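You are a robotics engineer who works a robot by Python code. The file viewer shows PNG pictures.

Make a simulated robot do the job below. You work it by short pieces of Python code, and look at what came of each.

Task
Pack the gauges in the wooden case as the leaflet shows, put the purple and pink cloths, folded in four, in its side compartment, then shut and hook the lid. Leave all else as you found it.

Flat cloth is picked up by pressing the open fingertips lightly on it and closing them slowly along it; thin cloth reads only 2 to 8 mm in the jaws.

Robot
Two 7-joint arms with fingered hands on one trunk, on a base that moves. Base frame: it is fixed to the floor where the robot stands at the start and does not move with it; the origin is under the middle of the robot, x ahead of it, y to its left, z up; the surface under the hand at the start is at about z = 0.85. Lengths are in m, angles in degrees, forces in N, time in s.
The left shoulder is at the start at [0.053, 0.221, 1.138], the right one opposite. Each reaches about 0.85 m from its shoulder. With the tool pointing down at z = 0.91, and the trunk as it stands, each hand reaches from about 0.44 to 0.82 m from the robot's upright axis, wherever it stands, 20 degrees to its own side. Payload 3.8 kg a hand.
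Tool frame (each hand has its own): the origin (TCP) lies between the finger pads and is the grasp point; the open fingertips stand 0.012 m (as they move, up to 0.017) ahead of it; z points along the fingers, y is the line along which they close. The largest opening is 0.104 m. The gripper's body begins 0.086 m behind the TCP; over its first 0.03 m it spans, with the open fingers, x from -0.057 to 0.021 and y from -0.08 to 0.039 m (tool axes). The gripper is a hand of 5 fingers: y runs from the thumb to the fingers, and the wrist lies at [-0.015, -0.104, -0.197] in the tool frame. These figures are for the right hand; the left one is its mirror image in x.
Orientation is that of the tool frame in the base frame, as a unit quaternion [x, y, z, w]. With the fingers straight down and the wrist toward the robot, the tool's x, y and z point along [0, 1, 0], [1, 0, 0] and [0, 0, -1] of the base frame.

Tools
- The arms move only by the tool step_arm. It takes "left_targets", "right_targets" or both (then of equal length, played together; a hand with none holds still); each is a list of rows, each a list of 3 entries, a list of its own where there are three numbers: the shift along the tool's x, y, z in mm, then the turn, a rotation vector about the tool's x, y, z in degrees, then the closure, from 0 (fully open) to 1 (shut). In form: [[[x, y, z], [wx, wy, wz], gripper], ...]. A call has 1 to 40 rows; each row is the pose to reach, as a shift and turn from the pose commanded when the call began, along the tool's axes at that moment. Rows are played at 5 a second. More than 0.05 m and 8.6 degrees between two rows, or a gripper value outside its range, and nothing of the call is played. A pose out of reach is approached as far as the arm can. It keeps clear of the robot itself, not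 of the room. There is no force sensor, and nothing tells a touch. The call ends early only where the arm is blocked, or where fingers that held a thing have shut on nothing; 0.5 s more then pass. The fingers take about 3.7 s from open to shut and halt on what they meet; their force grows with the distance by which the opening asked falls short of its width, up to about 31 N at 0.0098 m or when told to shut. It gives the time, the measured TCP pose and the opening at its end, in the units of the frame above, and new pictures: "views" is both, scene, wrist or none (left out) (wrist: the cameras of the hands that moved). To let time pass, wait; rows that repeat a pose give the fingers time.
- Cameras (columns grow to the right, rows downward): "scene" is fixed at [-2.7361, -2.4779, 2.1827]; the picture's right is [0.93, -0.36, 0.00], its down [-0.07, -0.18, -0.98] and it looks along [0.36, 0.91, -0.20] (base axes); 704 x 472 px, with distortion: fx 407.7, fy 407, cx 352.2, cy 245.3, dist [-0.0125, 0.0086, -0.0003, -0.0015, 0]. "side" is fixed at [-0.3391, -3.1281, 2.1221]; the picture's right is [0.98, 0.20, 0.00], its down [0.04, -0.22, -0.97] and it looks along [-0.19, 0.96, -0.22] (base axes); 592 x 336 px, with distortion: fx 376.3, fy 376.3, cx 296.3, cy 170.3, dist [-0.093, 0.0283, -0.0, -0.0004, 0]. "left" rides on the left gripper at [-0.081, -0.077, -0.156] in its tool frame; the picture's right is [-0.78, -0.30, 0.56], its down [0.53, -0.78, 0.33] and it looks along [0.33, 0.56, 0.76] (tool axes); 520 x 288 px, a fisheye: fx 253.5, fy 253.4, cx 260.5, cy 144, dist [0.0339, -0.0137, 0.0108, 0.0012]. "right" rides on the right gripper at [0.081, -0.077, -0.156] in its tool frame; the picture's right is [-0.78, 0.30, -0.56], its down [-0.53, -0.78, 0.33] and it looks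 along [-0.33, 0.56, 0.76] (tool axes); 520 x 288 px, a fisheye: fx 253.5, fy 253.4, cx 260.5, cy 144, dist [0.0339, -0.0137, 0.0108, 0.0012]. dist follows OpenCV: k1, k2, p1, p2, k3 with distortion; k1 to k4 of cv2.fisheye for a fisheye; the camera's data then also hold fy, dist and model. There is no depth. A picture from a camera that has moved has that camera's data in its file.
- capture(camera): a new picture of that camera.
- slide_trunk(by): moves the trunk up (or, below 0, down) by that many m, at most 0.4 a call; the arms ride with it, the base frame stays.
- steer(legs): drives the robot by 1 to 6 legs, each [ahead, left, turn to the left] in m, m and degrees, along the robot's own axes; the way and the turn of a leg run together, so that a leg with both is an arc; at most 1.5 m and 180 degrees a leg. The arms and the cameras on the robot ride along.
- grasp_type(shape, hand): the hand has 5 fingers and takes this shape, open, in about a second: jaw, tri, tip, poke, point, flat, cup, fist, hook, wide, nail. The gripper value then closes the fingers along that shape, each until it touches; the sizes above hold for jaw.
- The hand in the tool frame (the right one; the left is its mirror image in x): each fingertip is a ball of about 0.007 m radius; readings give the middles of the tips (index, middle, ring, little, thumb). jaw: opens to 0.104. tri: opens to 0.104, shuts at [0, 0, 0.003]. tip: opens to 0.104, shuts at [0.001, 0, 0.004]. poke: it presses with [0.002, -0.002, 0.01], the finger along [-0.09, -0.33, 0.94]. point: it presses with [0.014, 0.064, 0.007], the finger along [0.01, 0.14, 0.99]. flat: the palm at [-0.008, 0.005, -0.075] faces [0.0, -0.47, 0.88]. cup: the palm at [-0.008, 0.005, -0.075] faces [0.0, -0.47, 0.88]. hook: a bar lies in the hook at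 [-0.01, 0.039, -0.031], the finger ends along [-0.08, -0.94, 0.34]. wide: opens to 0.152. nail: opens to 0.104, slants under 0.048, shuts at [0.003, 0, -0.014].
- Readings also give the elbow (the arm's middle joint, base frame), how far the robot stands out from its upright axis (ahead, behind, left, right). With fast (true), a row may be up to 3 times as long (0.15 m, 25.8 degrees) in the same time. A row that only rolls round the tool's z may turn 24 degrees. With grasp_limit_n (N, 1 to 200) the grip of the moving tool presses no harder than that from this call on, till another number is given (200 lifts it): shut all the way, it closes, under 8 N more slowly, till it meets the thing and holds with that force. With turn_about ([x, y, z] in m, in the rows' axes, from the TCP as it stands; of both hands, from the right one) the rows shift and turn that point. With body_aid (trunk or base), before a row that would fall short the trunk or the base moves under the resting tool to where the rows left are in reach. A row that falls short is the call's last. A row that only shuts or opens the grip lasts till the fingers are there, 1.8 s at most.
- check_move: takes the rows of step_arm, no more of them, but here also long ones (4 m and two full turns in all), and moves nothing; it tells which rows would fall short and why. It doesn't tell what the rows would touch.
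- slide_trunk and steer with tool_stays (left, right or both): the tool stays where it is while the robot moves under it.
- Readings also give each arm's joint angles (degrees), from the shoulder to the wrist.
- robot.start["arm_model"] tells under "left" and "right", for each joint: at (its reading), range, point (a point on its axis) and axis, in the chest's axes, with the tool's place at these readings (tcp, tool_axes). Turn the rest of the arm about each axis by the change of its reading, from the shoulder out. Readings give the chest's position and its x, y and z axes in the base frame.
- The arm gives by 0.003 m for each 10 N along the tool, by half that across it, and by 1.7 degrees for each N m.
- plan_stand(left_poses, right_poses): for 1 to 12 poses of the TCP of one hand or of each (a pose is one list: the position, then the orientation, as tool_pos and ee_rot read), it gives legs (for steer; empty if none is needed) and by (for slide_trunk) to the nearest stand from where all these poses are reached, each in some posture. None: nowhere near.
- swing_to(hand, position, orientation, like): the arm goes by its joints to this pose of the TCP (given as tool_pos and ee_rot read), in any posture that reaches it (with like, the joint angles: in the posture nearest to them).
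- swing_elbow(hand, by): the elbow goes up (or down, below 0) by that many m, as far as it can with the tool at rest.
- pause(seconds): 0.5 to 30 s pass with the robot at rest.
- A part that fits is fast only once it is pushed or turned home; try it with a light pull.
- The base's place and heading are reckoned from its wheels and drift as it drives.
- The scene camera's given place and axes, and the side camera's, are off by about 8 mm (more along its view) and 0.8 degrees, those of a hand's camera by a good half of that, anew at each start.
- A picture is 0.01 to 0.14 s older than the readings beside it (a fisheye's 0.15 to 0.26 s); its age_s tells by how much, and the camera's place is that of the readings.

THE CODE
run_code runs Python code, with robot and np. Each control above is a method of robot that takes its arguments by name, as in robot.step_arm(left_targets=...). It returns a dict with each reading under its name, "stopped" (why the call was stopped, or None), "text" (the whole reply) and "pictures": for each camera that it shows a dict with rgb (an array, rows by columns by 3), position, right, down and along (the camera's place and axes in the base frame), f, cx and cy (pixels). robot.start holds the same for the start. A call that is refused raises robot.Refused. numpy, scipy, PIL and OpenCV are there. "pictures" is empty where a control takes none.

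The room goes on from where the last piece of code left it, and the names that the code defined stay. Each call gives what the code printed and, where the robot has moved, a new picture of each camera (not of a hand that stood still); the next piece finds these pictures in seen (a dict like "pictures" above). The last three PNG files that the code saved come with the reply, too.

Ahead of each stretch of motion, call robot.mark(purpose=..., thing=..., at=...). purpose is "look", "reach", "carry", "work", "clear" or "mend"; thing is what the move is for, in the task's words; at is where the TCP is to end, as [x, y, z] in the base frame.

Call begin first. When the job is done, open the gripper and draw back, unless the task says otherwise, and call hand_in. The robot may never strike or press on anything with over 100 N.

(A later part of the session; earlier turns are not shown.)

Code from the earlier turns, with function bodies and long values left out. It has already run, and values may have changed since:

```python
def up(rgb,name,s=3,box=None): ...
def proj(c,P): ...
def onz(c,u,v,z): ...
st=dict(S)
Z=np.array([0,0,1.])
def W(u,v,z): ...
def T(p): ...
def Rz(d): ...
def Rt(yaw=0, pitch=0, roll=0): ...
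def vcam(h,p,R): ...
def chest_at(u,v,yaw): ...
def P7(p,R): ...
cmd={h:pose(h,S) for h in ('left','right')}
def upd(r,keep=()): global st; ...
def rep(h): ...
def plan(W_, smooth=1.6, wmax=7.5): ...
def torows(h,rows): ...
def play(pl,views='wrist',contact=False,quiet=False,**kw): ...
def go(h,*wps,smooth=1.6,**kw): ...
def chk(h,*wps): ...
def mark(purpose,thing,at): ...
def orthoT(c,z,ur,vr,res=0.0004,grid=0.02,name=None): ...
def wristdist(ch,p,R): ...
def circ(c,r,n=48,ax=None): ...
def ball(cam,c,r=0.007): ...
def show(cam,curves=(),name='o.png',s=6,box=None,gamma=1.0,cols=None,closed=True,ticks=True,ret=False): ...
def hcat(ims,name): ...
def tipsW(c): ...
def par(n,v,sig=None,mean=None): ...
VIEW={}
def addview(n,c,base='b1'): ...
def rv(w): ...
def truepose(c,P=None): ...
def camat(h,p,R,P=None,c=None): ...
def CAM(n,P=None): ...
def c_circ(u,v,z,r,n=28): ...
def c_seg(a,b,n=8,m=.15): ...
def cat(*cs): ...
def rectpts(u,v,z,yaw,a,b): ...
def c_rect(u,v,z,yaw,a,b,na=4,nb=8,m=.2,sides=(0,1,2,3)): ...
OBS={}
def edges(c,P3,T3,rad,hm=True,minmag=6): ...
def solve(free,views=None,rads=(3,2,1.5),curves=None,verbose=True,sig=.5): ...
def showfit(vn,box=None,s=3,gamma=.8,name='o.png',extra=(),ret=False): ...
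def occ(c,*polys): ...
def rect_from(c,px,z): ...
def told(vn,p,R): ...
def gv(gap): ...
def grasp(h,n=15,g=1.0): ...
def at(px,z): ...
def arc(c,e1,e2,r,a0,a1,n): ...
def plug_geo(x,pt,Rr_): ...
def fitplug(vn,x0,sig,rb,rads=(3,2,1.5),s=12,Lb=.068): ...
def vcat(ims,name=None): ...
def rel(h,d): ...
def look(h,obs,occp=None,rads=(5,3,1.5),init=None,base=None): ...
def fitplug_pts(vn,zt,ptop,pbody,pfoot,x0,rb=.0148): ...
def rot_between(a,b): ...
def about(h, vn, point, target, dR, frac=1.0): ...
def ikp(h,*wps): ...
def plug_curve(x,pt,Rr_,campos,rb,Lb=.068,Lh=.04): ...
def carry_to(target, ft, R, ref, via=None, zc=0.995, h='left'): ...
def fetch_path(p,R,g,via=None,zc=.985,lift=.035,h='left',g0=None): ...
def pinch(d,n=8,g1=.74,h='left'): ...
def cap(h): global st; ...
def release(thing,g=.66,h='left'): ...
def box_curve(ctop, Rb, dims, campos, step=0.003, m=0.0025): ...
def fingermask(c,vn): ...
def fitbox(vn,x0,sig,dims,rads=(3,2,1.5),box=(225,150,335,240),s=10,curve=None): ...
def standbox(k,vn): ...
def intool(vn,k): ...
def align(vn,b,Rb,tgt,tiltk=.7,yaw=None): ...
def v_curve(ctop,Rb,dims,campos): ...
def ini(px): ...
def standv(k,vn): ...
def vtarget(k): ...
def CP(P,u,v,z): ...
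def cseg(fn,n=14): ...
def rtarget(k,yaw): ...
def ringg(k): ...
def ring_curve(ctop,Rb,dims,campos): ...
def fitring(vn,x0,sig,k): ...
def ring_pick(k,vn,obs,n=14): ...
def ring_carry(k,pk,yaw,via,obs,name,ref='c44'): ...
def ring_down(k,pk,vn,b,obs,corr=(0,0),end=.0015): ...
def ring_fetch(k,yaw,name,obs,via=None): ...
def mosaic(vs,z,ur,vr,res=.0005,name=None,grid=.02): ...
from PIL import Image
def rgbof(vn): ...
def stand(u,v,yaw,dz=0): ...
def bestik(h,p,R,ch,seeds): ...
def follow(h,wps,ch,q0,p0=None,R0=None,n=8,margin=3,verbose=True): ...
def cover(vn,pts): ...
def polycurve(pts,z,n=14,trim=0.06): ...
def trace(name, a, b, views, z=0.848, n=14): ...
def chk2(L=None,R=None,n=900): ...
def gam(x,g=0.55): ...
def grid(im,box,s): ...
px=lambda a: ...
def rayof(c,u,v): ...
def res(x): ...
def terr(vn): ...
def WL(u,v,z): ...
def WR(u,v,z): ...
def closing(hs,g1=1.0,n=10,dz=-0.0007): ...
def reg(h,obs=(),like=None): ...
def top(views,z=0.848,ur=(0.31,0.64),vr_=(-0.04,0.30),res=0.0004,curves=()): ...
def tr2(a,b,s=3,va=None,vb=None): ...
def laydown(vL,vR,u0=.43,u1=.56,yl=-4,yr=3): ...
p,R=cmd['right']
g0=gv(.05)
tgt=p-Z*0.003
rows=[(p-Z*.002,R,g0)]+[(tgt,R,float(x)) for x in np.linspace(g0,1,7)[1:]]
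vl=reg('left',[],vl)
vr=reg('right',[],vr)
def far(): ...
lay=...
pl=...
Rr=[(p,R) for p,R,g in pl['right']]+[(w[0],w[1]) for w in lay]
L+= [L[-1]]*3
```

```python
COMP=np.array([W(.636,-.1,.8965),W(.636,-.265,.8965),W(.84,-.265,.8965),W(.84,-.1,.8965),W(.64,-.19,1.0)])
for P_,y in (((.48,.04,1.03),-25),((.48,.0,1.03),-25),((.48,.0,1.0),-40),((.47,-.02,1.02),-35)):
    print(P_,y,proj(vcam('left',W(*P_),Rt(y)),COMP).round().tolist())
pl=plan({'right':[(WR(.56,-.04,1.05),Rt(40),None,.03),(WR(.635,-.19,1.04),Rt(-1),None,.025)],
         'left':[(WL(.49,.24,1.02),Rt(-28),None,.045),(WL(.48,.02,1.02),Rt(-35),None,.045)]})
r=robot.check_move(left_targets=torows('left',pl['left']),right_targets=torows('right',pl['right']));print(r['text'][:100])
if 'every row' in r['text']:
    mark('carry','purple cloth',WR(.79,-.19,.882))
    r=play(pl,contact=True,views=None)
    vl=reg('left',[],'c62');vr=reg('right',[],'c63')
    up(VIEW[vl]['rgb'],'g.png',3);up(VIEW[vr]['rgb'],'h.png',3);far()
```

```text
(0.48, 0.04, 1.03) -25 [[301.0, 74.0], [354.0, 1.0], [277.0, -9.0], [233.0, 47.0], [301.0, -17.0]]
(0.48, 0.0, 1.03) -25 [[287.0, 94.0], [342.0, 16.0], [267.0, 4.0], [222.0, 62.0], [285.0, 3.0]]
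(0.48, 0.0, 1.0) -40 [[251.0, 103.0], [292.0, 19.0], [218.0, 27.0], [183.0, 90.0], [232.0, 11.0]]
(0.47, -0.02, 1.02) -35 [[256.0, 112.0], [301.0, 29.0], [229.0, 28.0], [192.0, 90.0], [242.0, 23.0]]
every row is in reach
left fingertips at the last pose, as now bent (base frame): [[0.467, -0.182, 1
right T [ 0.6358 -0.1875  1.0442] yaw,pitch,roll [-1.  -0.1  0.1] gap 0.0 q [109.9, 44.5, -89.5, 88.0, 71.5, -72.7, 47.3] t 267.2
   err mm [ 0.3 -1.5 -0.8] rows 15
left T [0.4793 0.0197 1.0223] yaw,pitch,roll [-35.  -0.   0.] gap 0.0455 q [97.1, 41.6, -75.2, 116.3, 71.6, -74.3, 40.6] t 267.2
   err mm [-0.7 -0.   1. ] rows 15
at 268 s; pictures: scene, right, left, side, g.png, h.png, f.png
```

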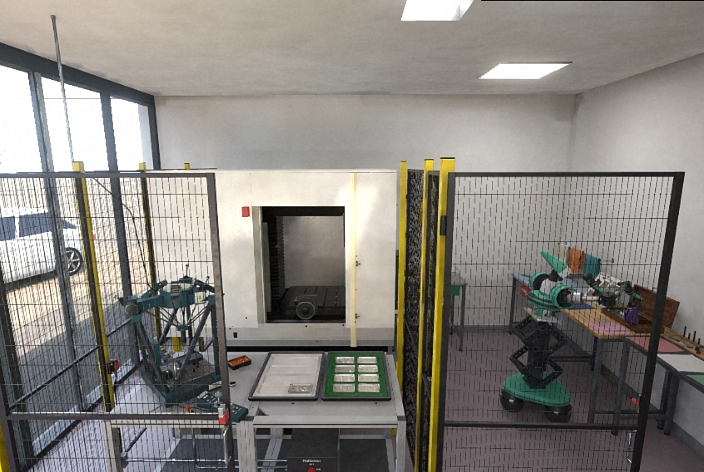

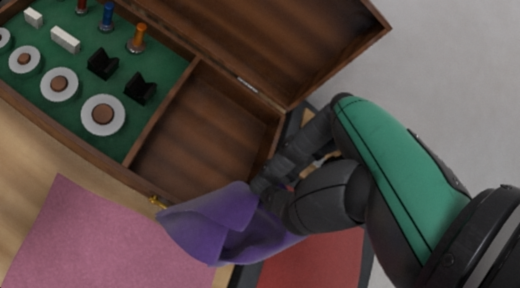

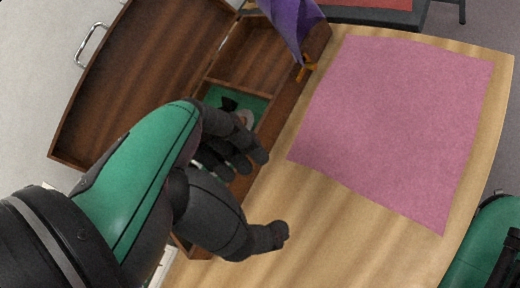

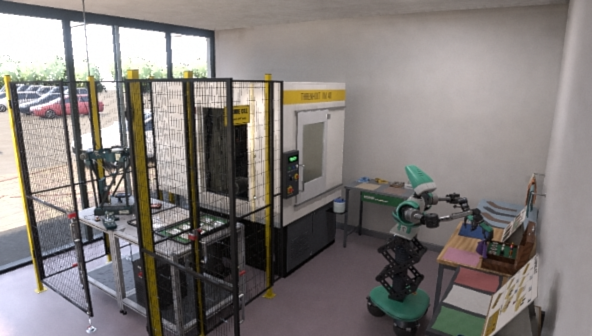

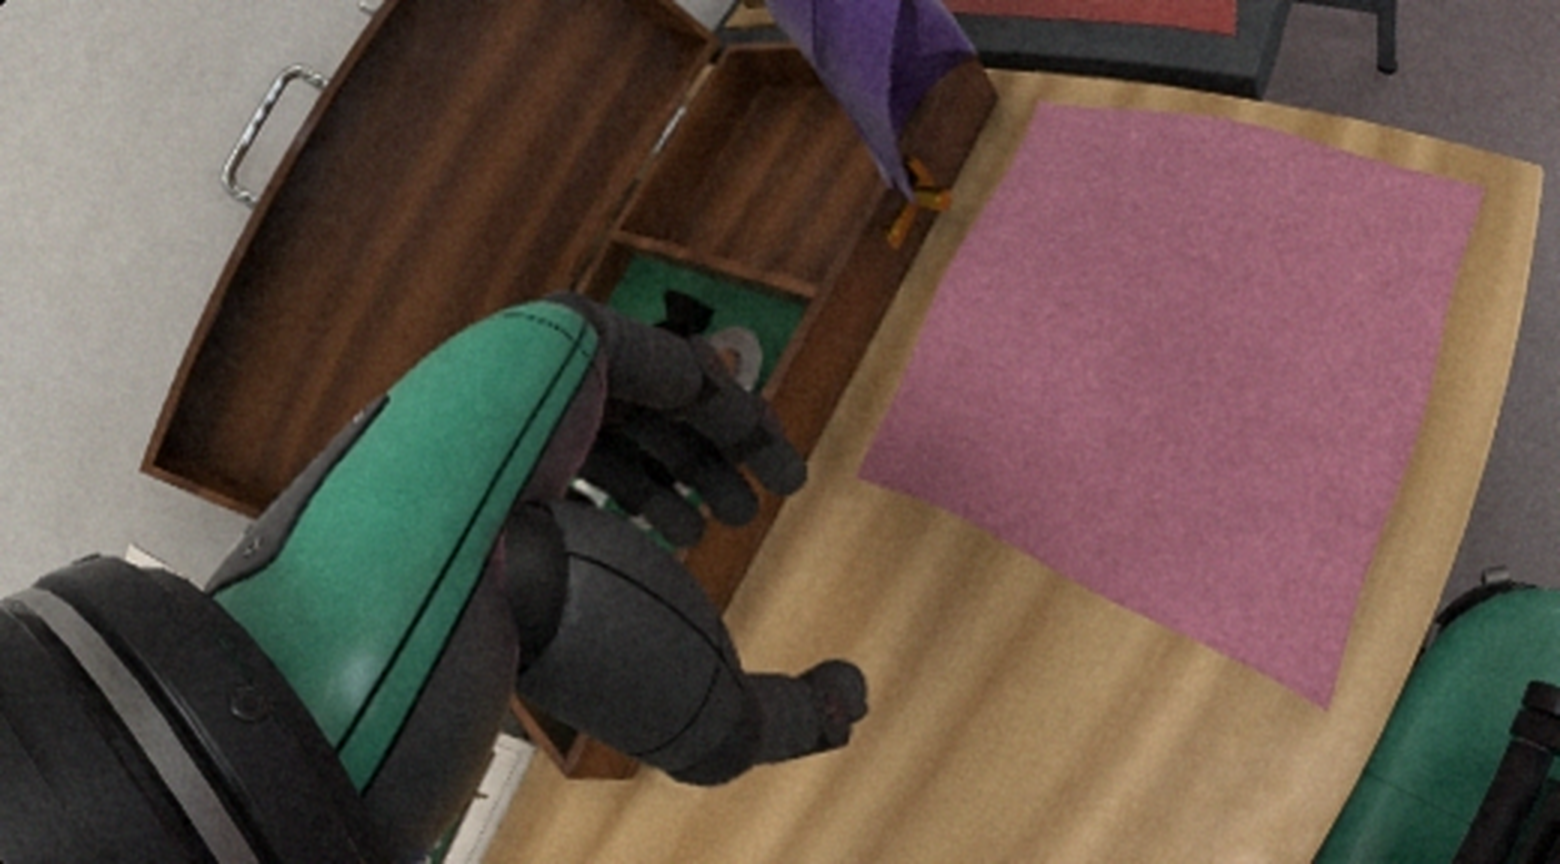

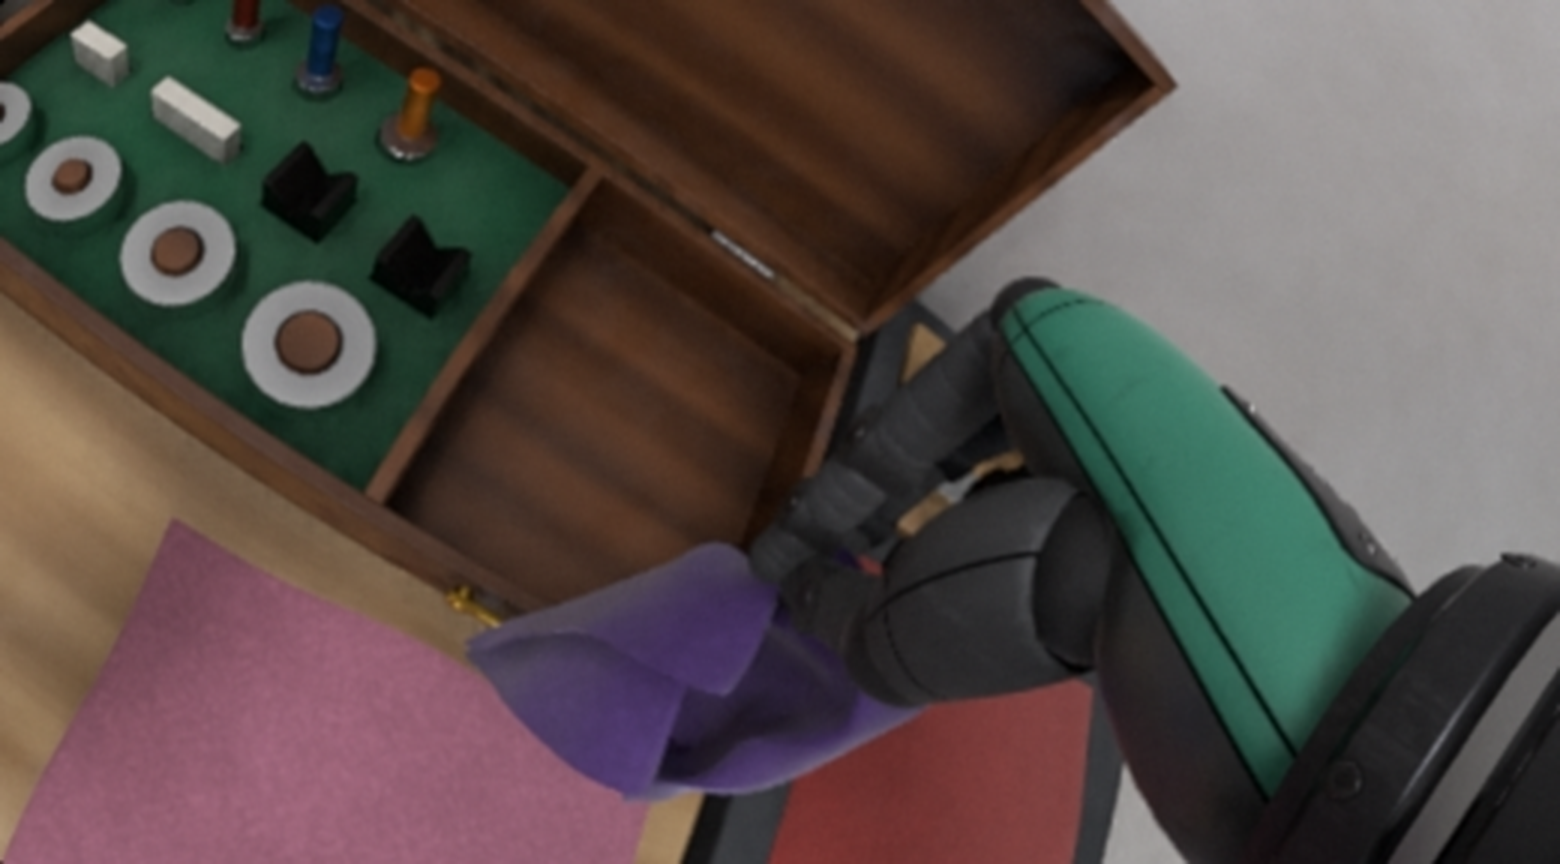

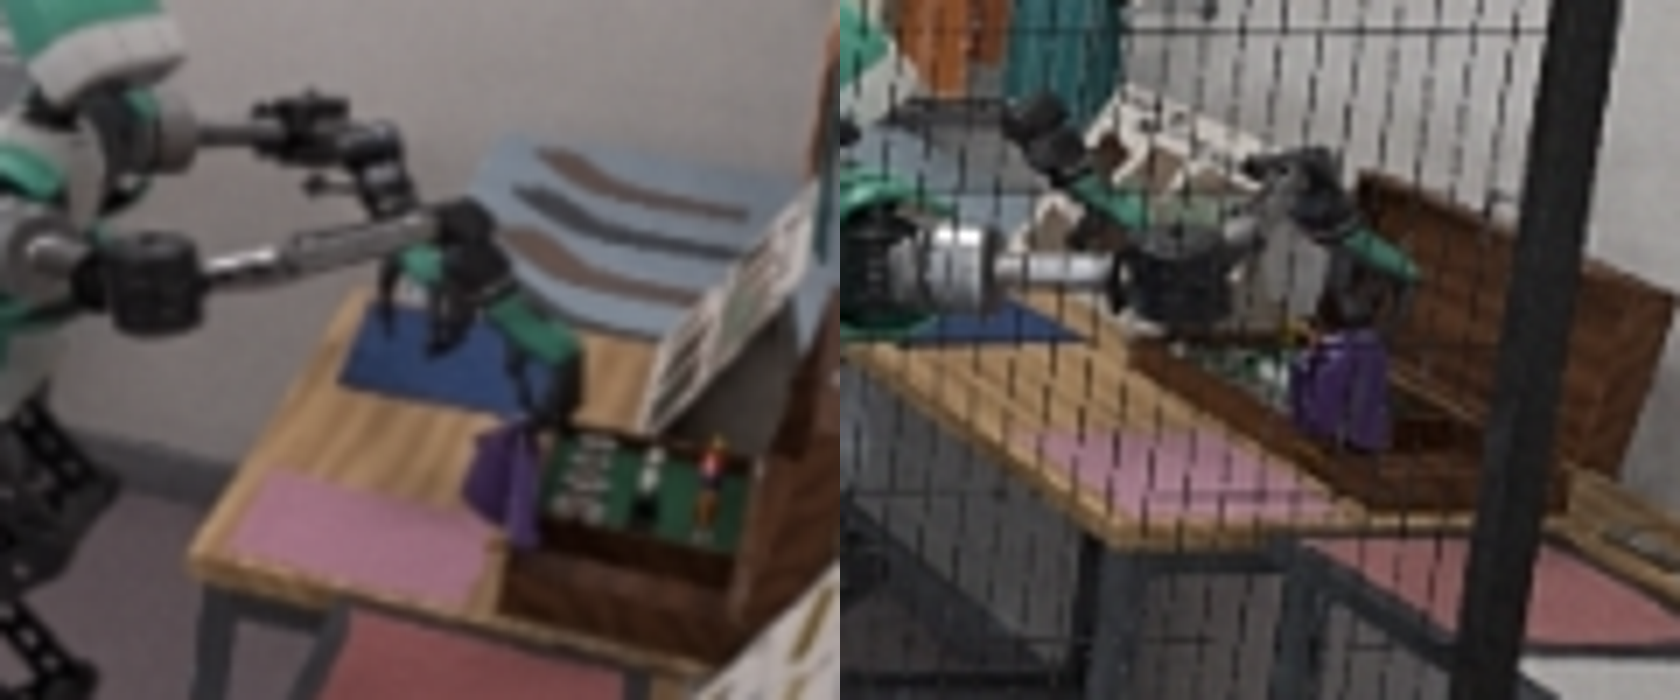

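```python
OBS[vl]=['wFo','wFi','dL','dR','wBi','piF','piL','piR'];occ_=None;solve(['v'+vl],[vl],rads=(4,2.5,1.5))
OBS[vr]=['wFo','wFi','dL','dR','wBi','gB','wRi','piL'];solve(['v'+vr],[vr],rads=(4,2.5,1.5));print(terr(vl).round(4),terr(vr).round(4))
VL_pink=vl;VR_comp=vr
for a,b in (((910,205),(468,655)),((975,55),(625,797)),((900,120),(470,640))):
    o=tr2(a,b);print(T(o[0]).round(4),o[1])
for k in ([0.60,-0.24],[0.62,-0.26]): pass
print(T(onz(CAM(vr),920/3,712/3,0.93)).round(3),T(onz(CAM(vr),920/3,712/3,0.96)).round(3))
```

```text
c89 89 mad px 0.2 pose err mm/deg [-0.5 -0.1  0.2] [-0.08 -0.2  -0.11]
c90 86 mad px 0.25 pose err mm/deg [-1.6 -7.2 -1.9] [ 0.28  0.07 -0.95]
[-0.002   0.0005  0.0002] [-0.003  -0.0064 -0.0019]
[ 0.5991 -0.1519  0.9046] [array([ 0.6, -0.5]), array([-0.6, -0.9])]
[ 0.5704 -0.2136  0.9479] [array([-0.2,  0.3]), array([0.3, 0.4])]
[ 0.5882 -0.1532  0.9589] [array([-7.2,  5.4]), array([ 6.5, 11.8])]
[ 0.652 -0.348  0.93 ] [ 0.641 -0.32   0.96 ]
at 268 s; pictures: none, as the robot has not moved
```

```python
ER=np.array([-0.002,-0.006,-0.003])
lay=[(WR(.668,-.191,1.025),Rt(0,0),None,.016),(WR(.705,-.191,.975),Rt(0,0),None,.016),(WR(.748,-.191,.925),Rt(0,3),None,.014),(WR(.79,-.191,.886),Rt(0,7),None,.012)]
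pl=plan({'right':lay});r=robot.check_move(right_targets=torows('right',pl['right']));print(r['text'][:100])
if 'every row' in r['text']:
    r=play(pl,contact=True,views=None)
    vl=reg('left',[],vl);vr=reg('right',[],vr)
    up(VIEW[vr]['rgb'],'h.png',3);show(CAM(vl),name='g.png',s=7,box=(170,0,370,130),gamma=.7)
```

```text
every row is in reach
right fingertips at the last pose, as now bent (base frame): [[0.676, -0.456, 
right T [ 0.7912 -0.1859  0.8889] yaw,pitch,roll [0.4 6.8 0. ] gap 0.0 q [91.5, 14.2, -88.5, 30.3, 70.4, -42.6, 23.9] t 272.2
   err mm [-0.8 -0.9 -0.1] rows 18
at 272 s; pictures: scene, right, side, h.png, g.png
```

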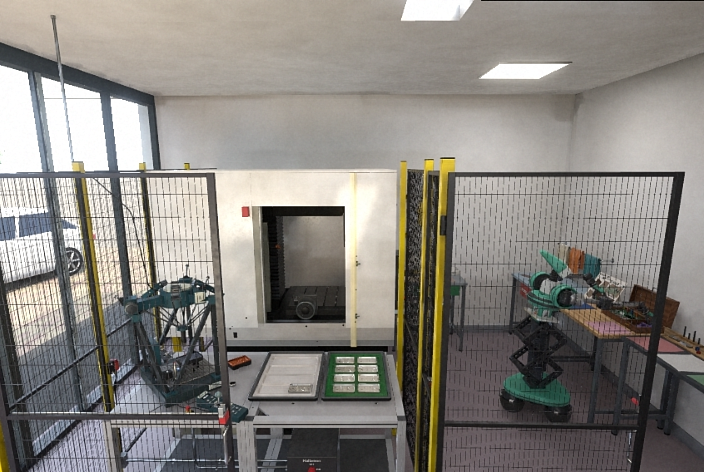

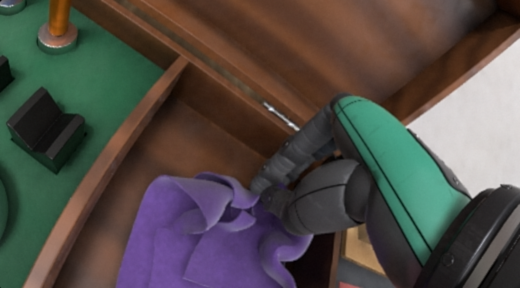

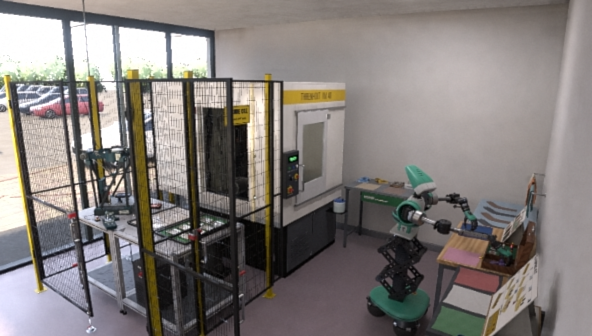

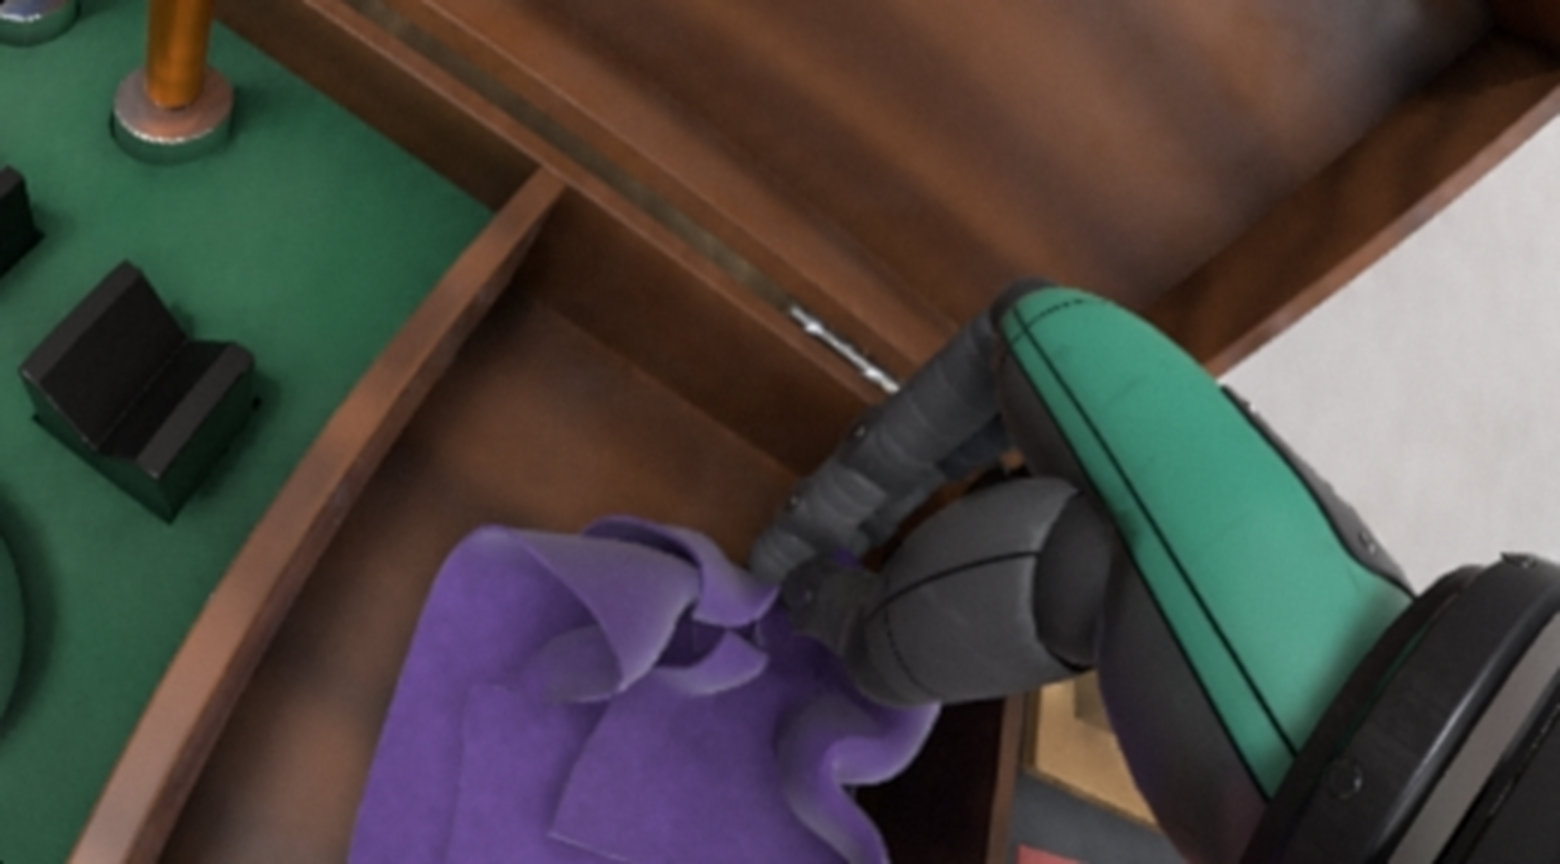

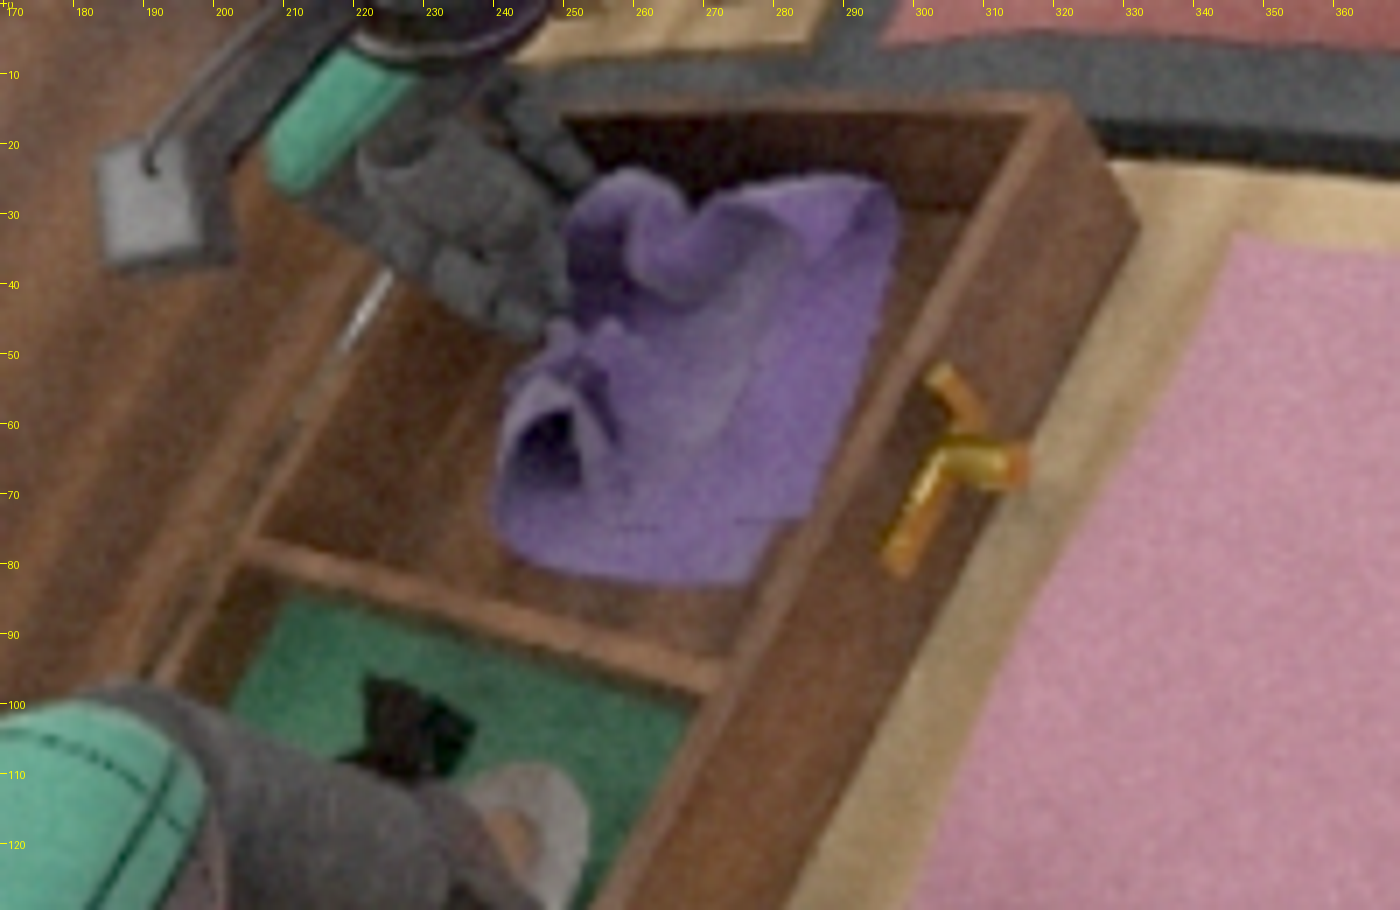

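```python
OBS[vr]=['dL','dR','wBi','gB'];solve(['v'+vr],[vr],rads=(5,3,1.5));print(terr(vr).round(4))
def topc(views,z=0.858,res=0.0003): return top(views,z=z,ur=(.62,.86),vr_=(-.29,-.07),res=res)
im=np.array(topc([vl,vr]));Image.fromarray(gam(im,.7)).save('f.png')
```

```text
c92 25 mad px 0.15 pose err mm/deg [-2.1 -8.3 -3.2] [ 0.4   0.01 -1.04]
[-0.0035 -0.0074 -0.0032]
at 272 s; pictures: f.png
```

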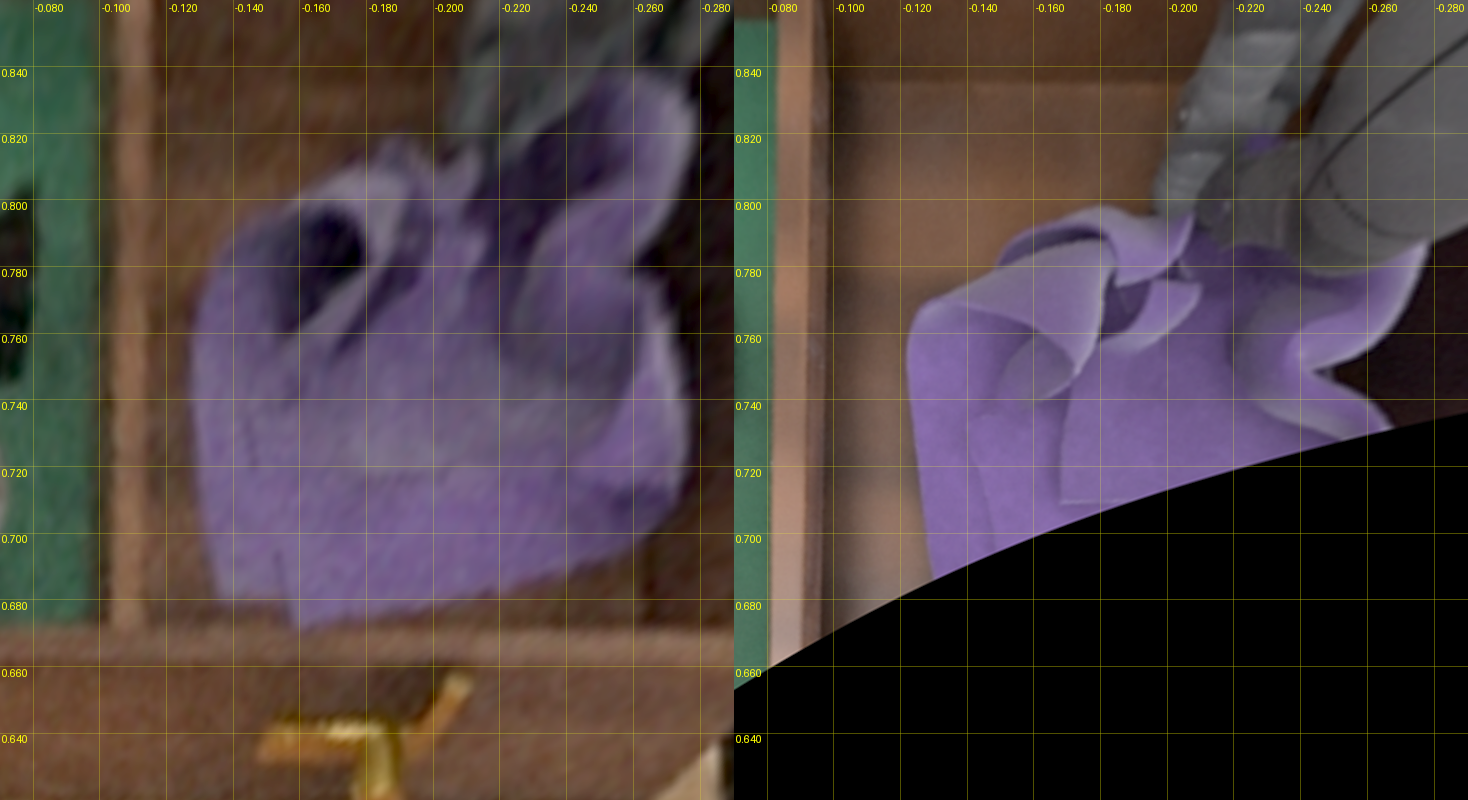

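```python
ER=np.array([-0.0035,-0.0074,-0.0032])
wps=[(WR(.803,-.178,.880),Rt(0,9),None,.008),(WR(.810,-.175,.870),Rt(0,11),None,.006)]
pl=plan({'right':wps});r=robot.check_move(right_targets=torows('right',pl['right']));print(r['text'][:100])
if 'every row' in r['text']:
    r=play(pl,contact=True,views=None)
    vl=reg('left',[],vl);vr=reg('right',['dL','dR','wBi','gB'],vr)
    up(VIEW[vr]['rgb'],'h.png',3);Image.fromarray(gam(np.array(topc([vl,vr])),.7)).save('f.png')
```

```text
right hand would fall short: row 5, 6, 7 (row 5: the arm is stretched; short by 0.004 m and 0.0 degr
at 272 s; pictures: scene, side
```

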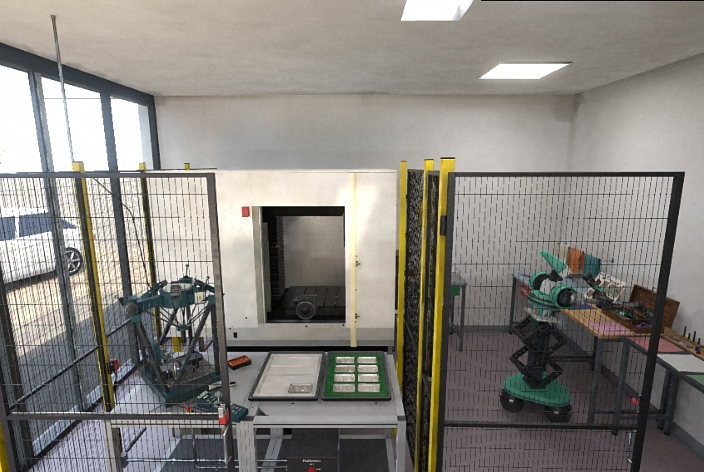

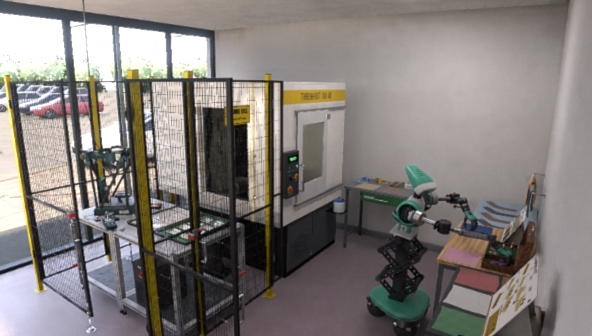

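```python
wps=[(WR(.801,-.179,.880),Rt(0,12),None,.008),(WR(.808,-.176,.871),Rt(0,16),None,.006)]
pl=plan({'right':wps});r=robot.check_move(right_targets=torows('right',pl['right']));print(r['text'][:100])
if 'every row' in r['text']:
    r=play(pl,contact=True,views=None)
    vl=reg('left',[],vl);vr=reg('right',['dL','dR','wBi','gB'],vr)
    up(VIEW[vr]['rgb'],'h.png',3);Image.fromarray(gam(np.array(topc([vl,vr])),.7)).save('f.png')
```

```text
every row is in reach
right fingertips at the last pose, as now bent (base frame): [[0.701, -0.447, 
right T [ 0.8105 -0.1701  0.8763] yaw,pitch,roll [ 0.3 16.   0.1] gap 0.0 q [89.0, 13.5, -91.9, 31.7, 60.3, -31.8, 36.0] t 273.8
   err mm [-1.  -1.5  2.1] rows 6
c94 13 mad px 0.1 pose err mm/deg [-2.7 -8.3 -3.6] [ 0.45  0.   -1.06]
at 274 s; pictures: scene, right, side, h.png, f.png
```

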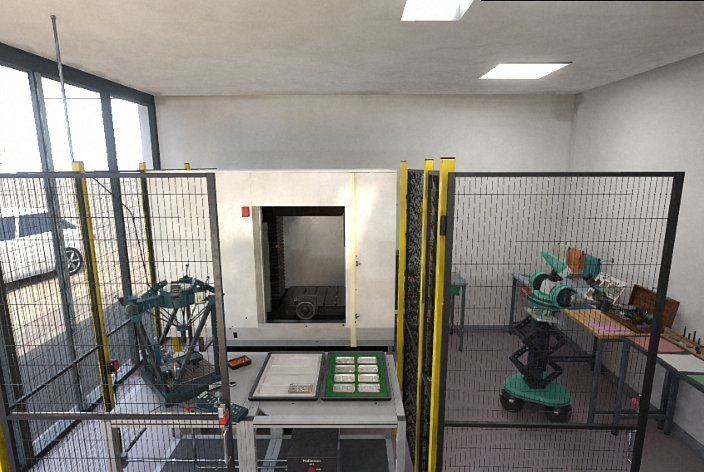

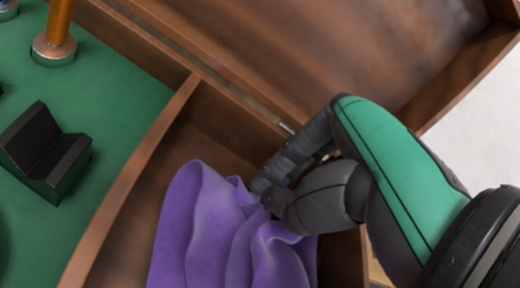

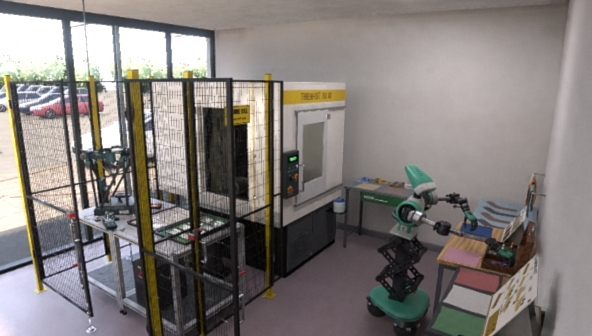

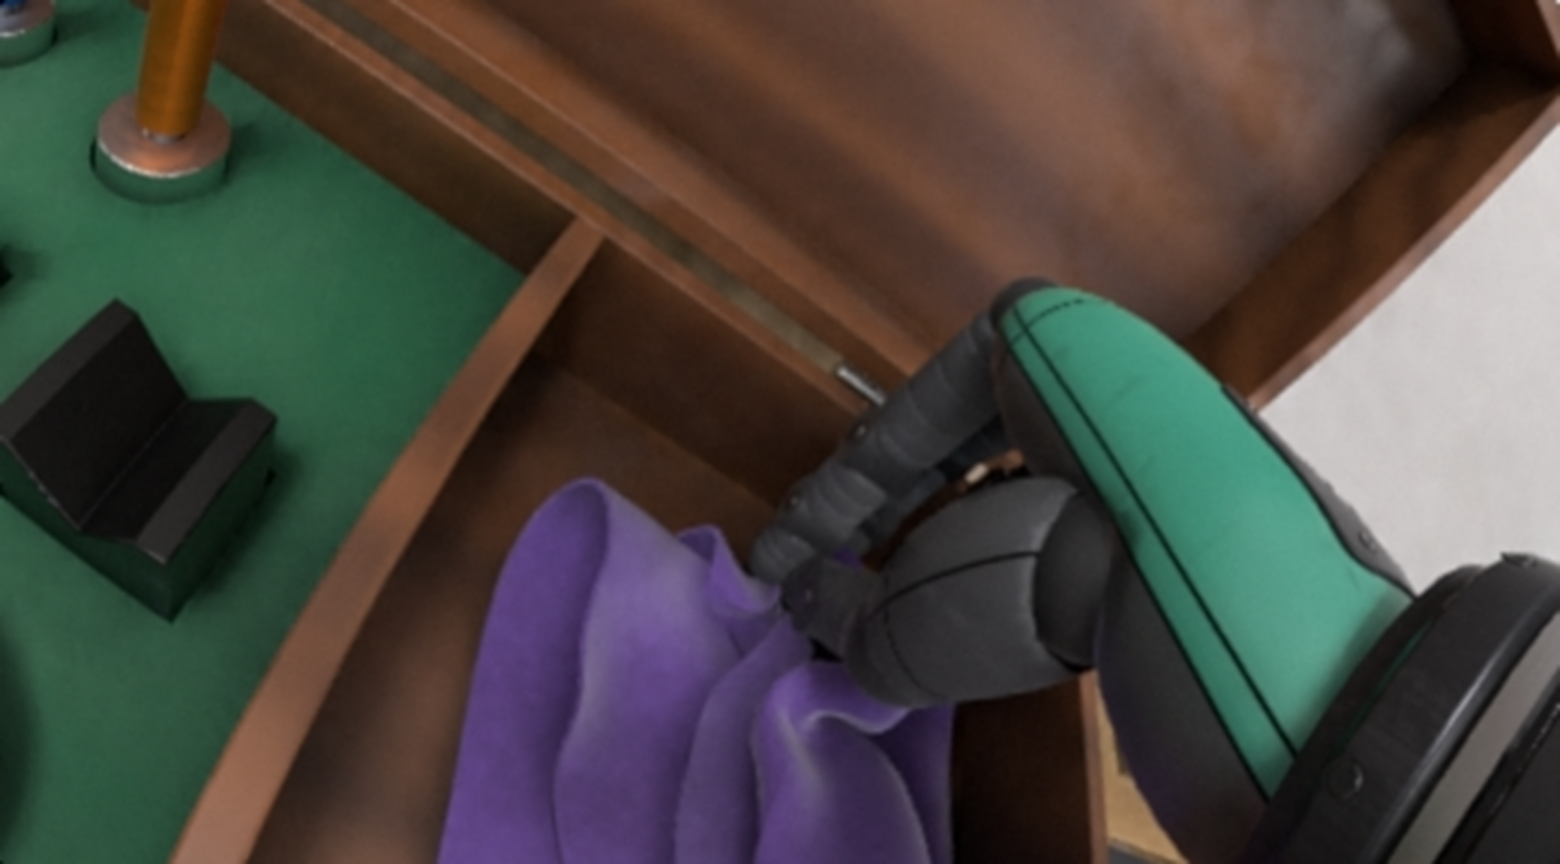

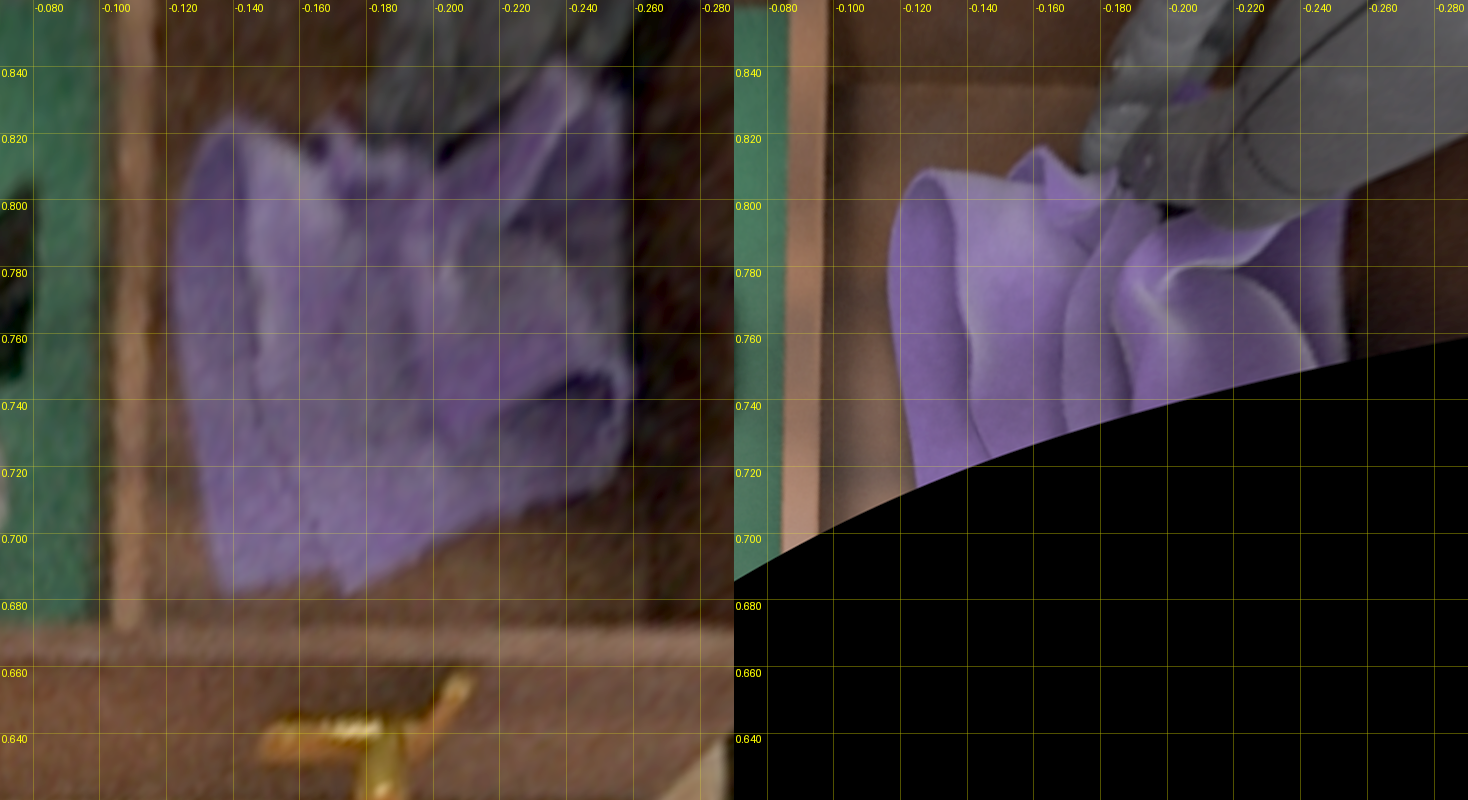

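```python
p,R=cmd['right']
mark('clear','purple cloth',WR(.72,-.19,1.0))
rows=[(p+Z*.002,R,gv(.024))]
r=play({'right':rows},contact=True,views=None,quiet=True)
r=go('right',(WR(.804,-.176,.915),Rt(0,14),None,.015),(WR(.74,-.21,.98),Rt(0,5),gv(.046),.035),contact=True,views=None)
vl=reg('left',[],vl);vr=reg('right',['dL','dR','wBi','gB','wFi','wFo'],VR_comp)
up(VIEW[vr]['rgb'],'h.png',3);Image.fromarray(gam(np.array(topc([vl,vr])),.7)).save('f.png');show(CAM(vl),name='g.png',s=7,box=(170,0,370,130),gamma=.7)
```

```text
right T [ 0.7438 -0.2041  0.9832] yaw,pitch,roll [-0.1  5.3  0.1] gap 0.0454 q [101.8, 31.4, -90.6, 59.7, 69.1, -55.9, 35.1] t 276.6
   err mm [ 0.3 -1.5  0. ] rows 8
c96 64 mad px 0.12 pose err mm/deg [-0.8 -9.6 -4.5] [ 0.28  0.08 -0.96]
at 277 s; pictures: scene, right, side, h.png, f.png, g.png
```

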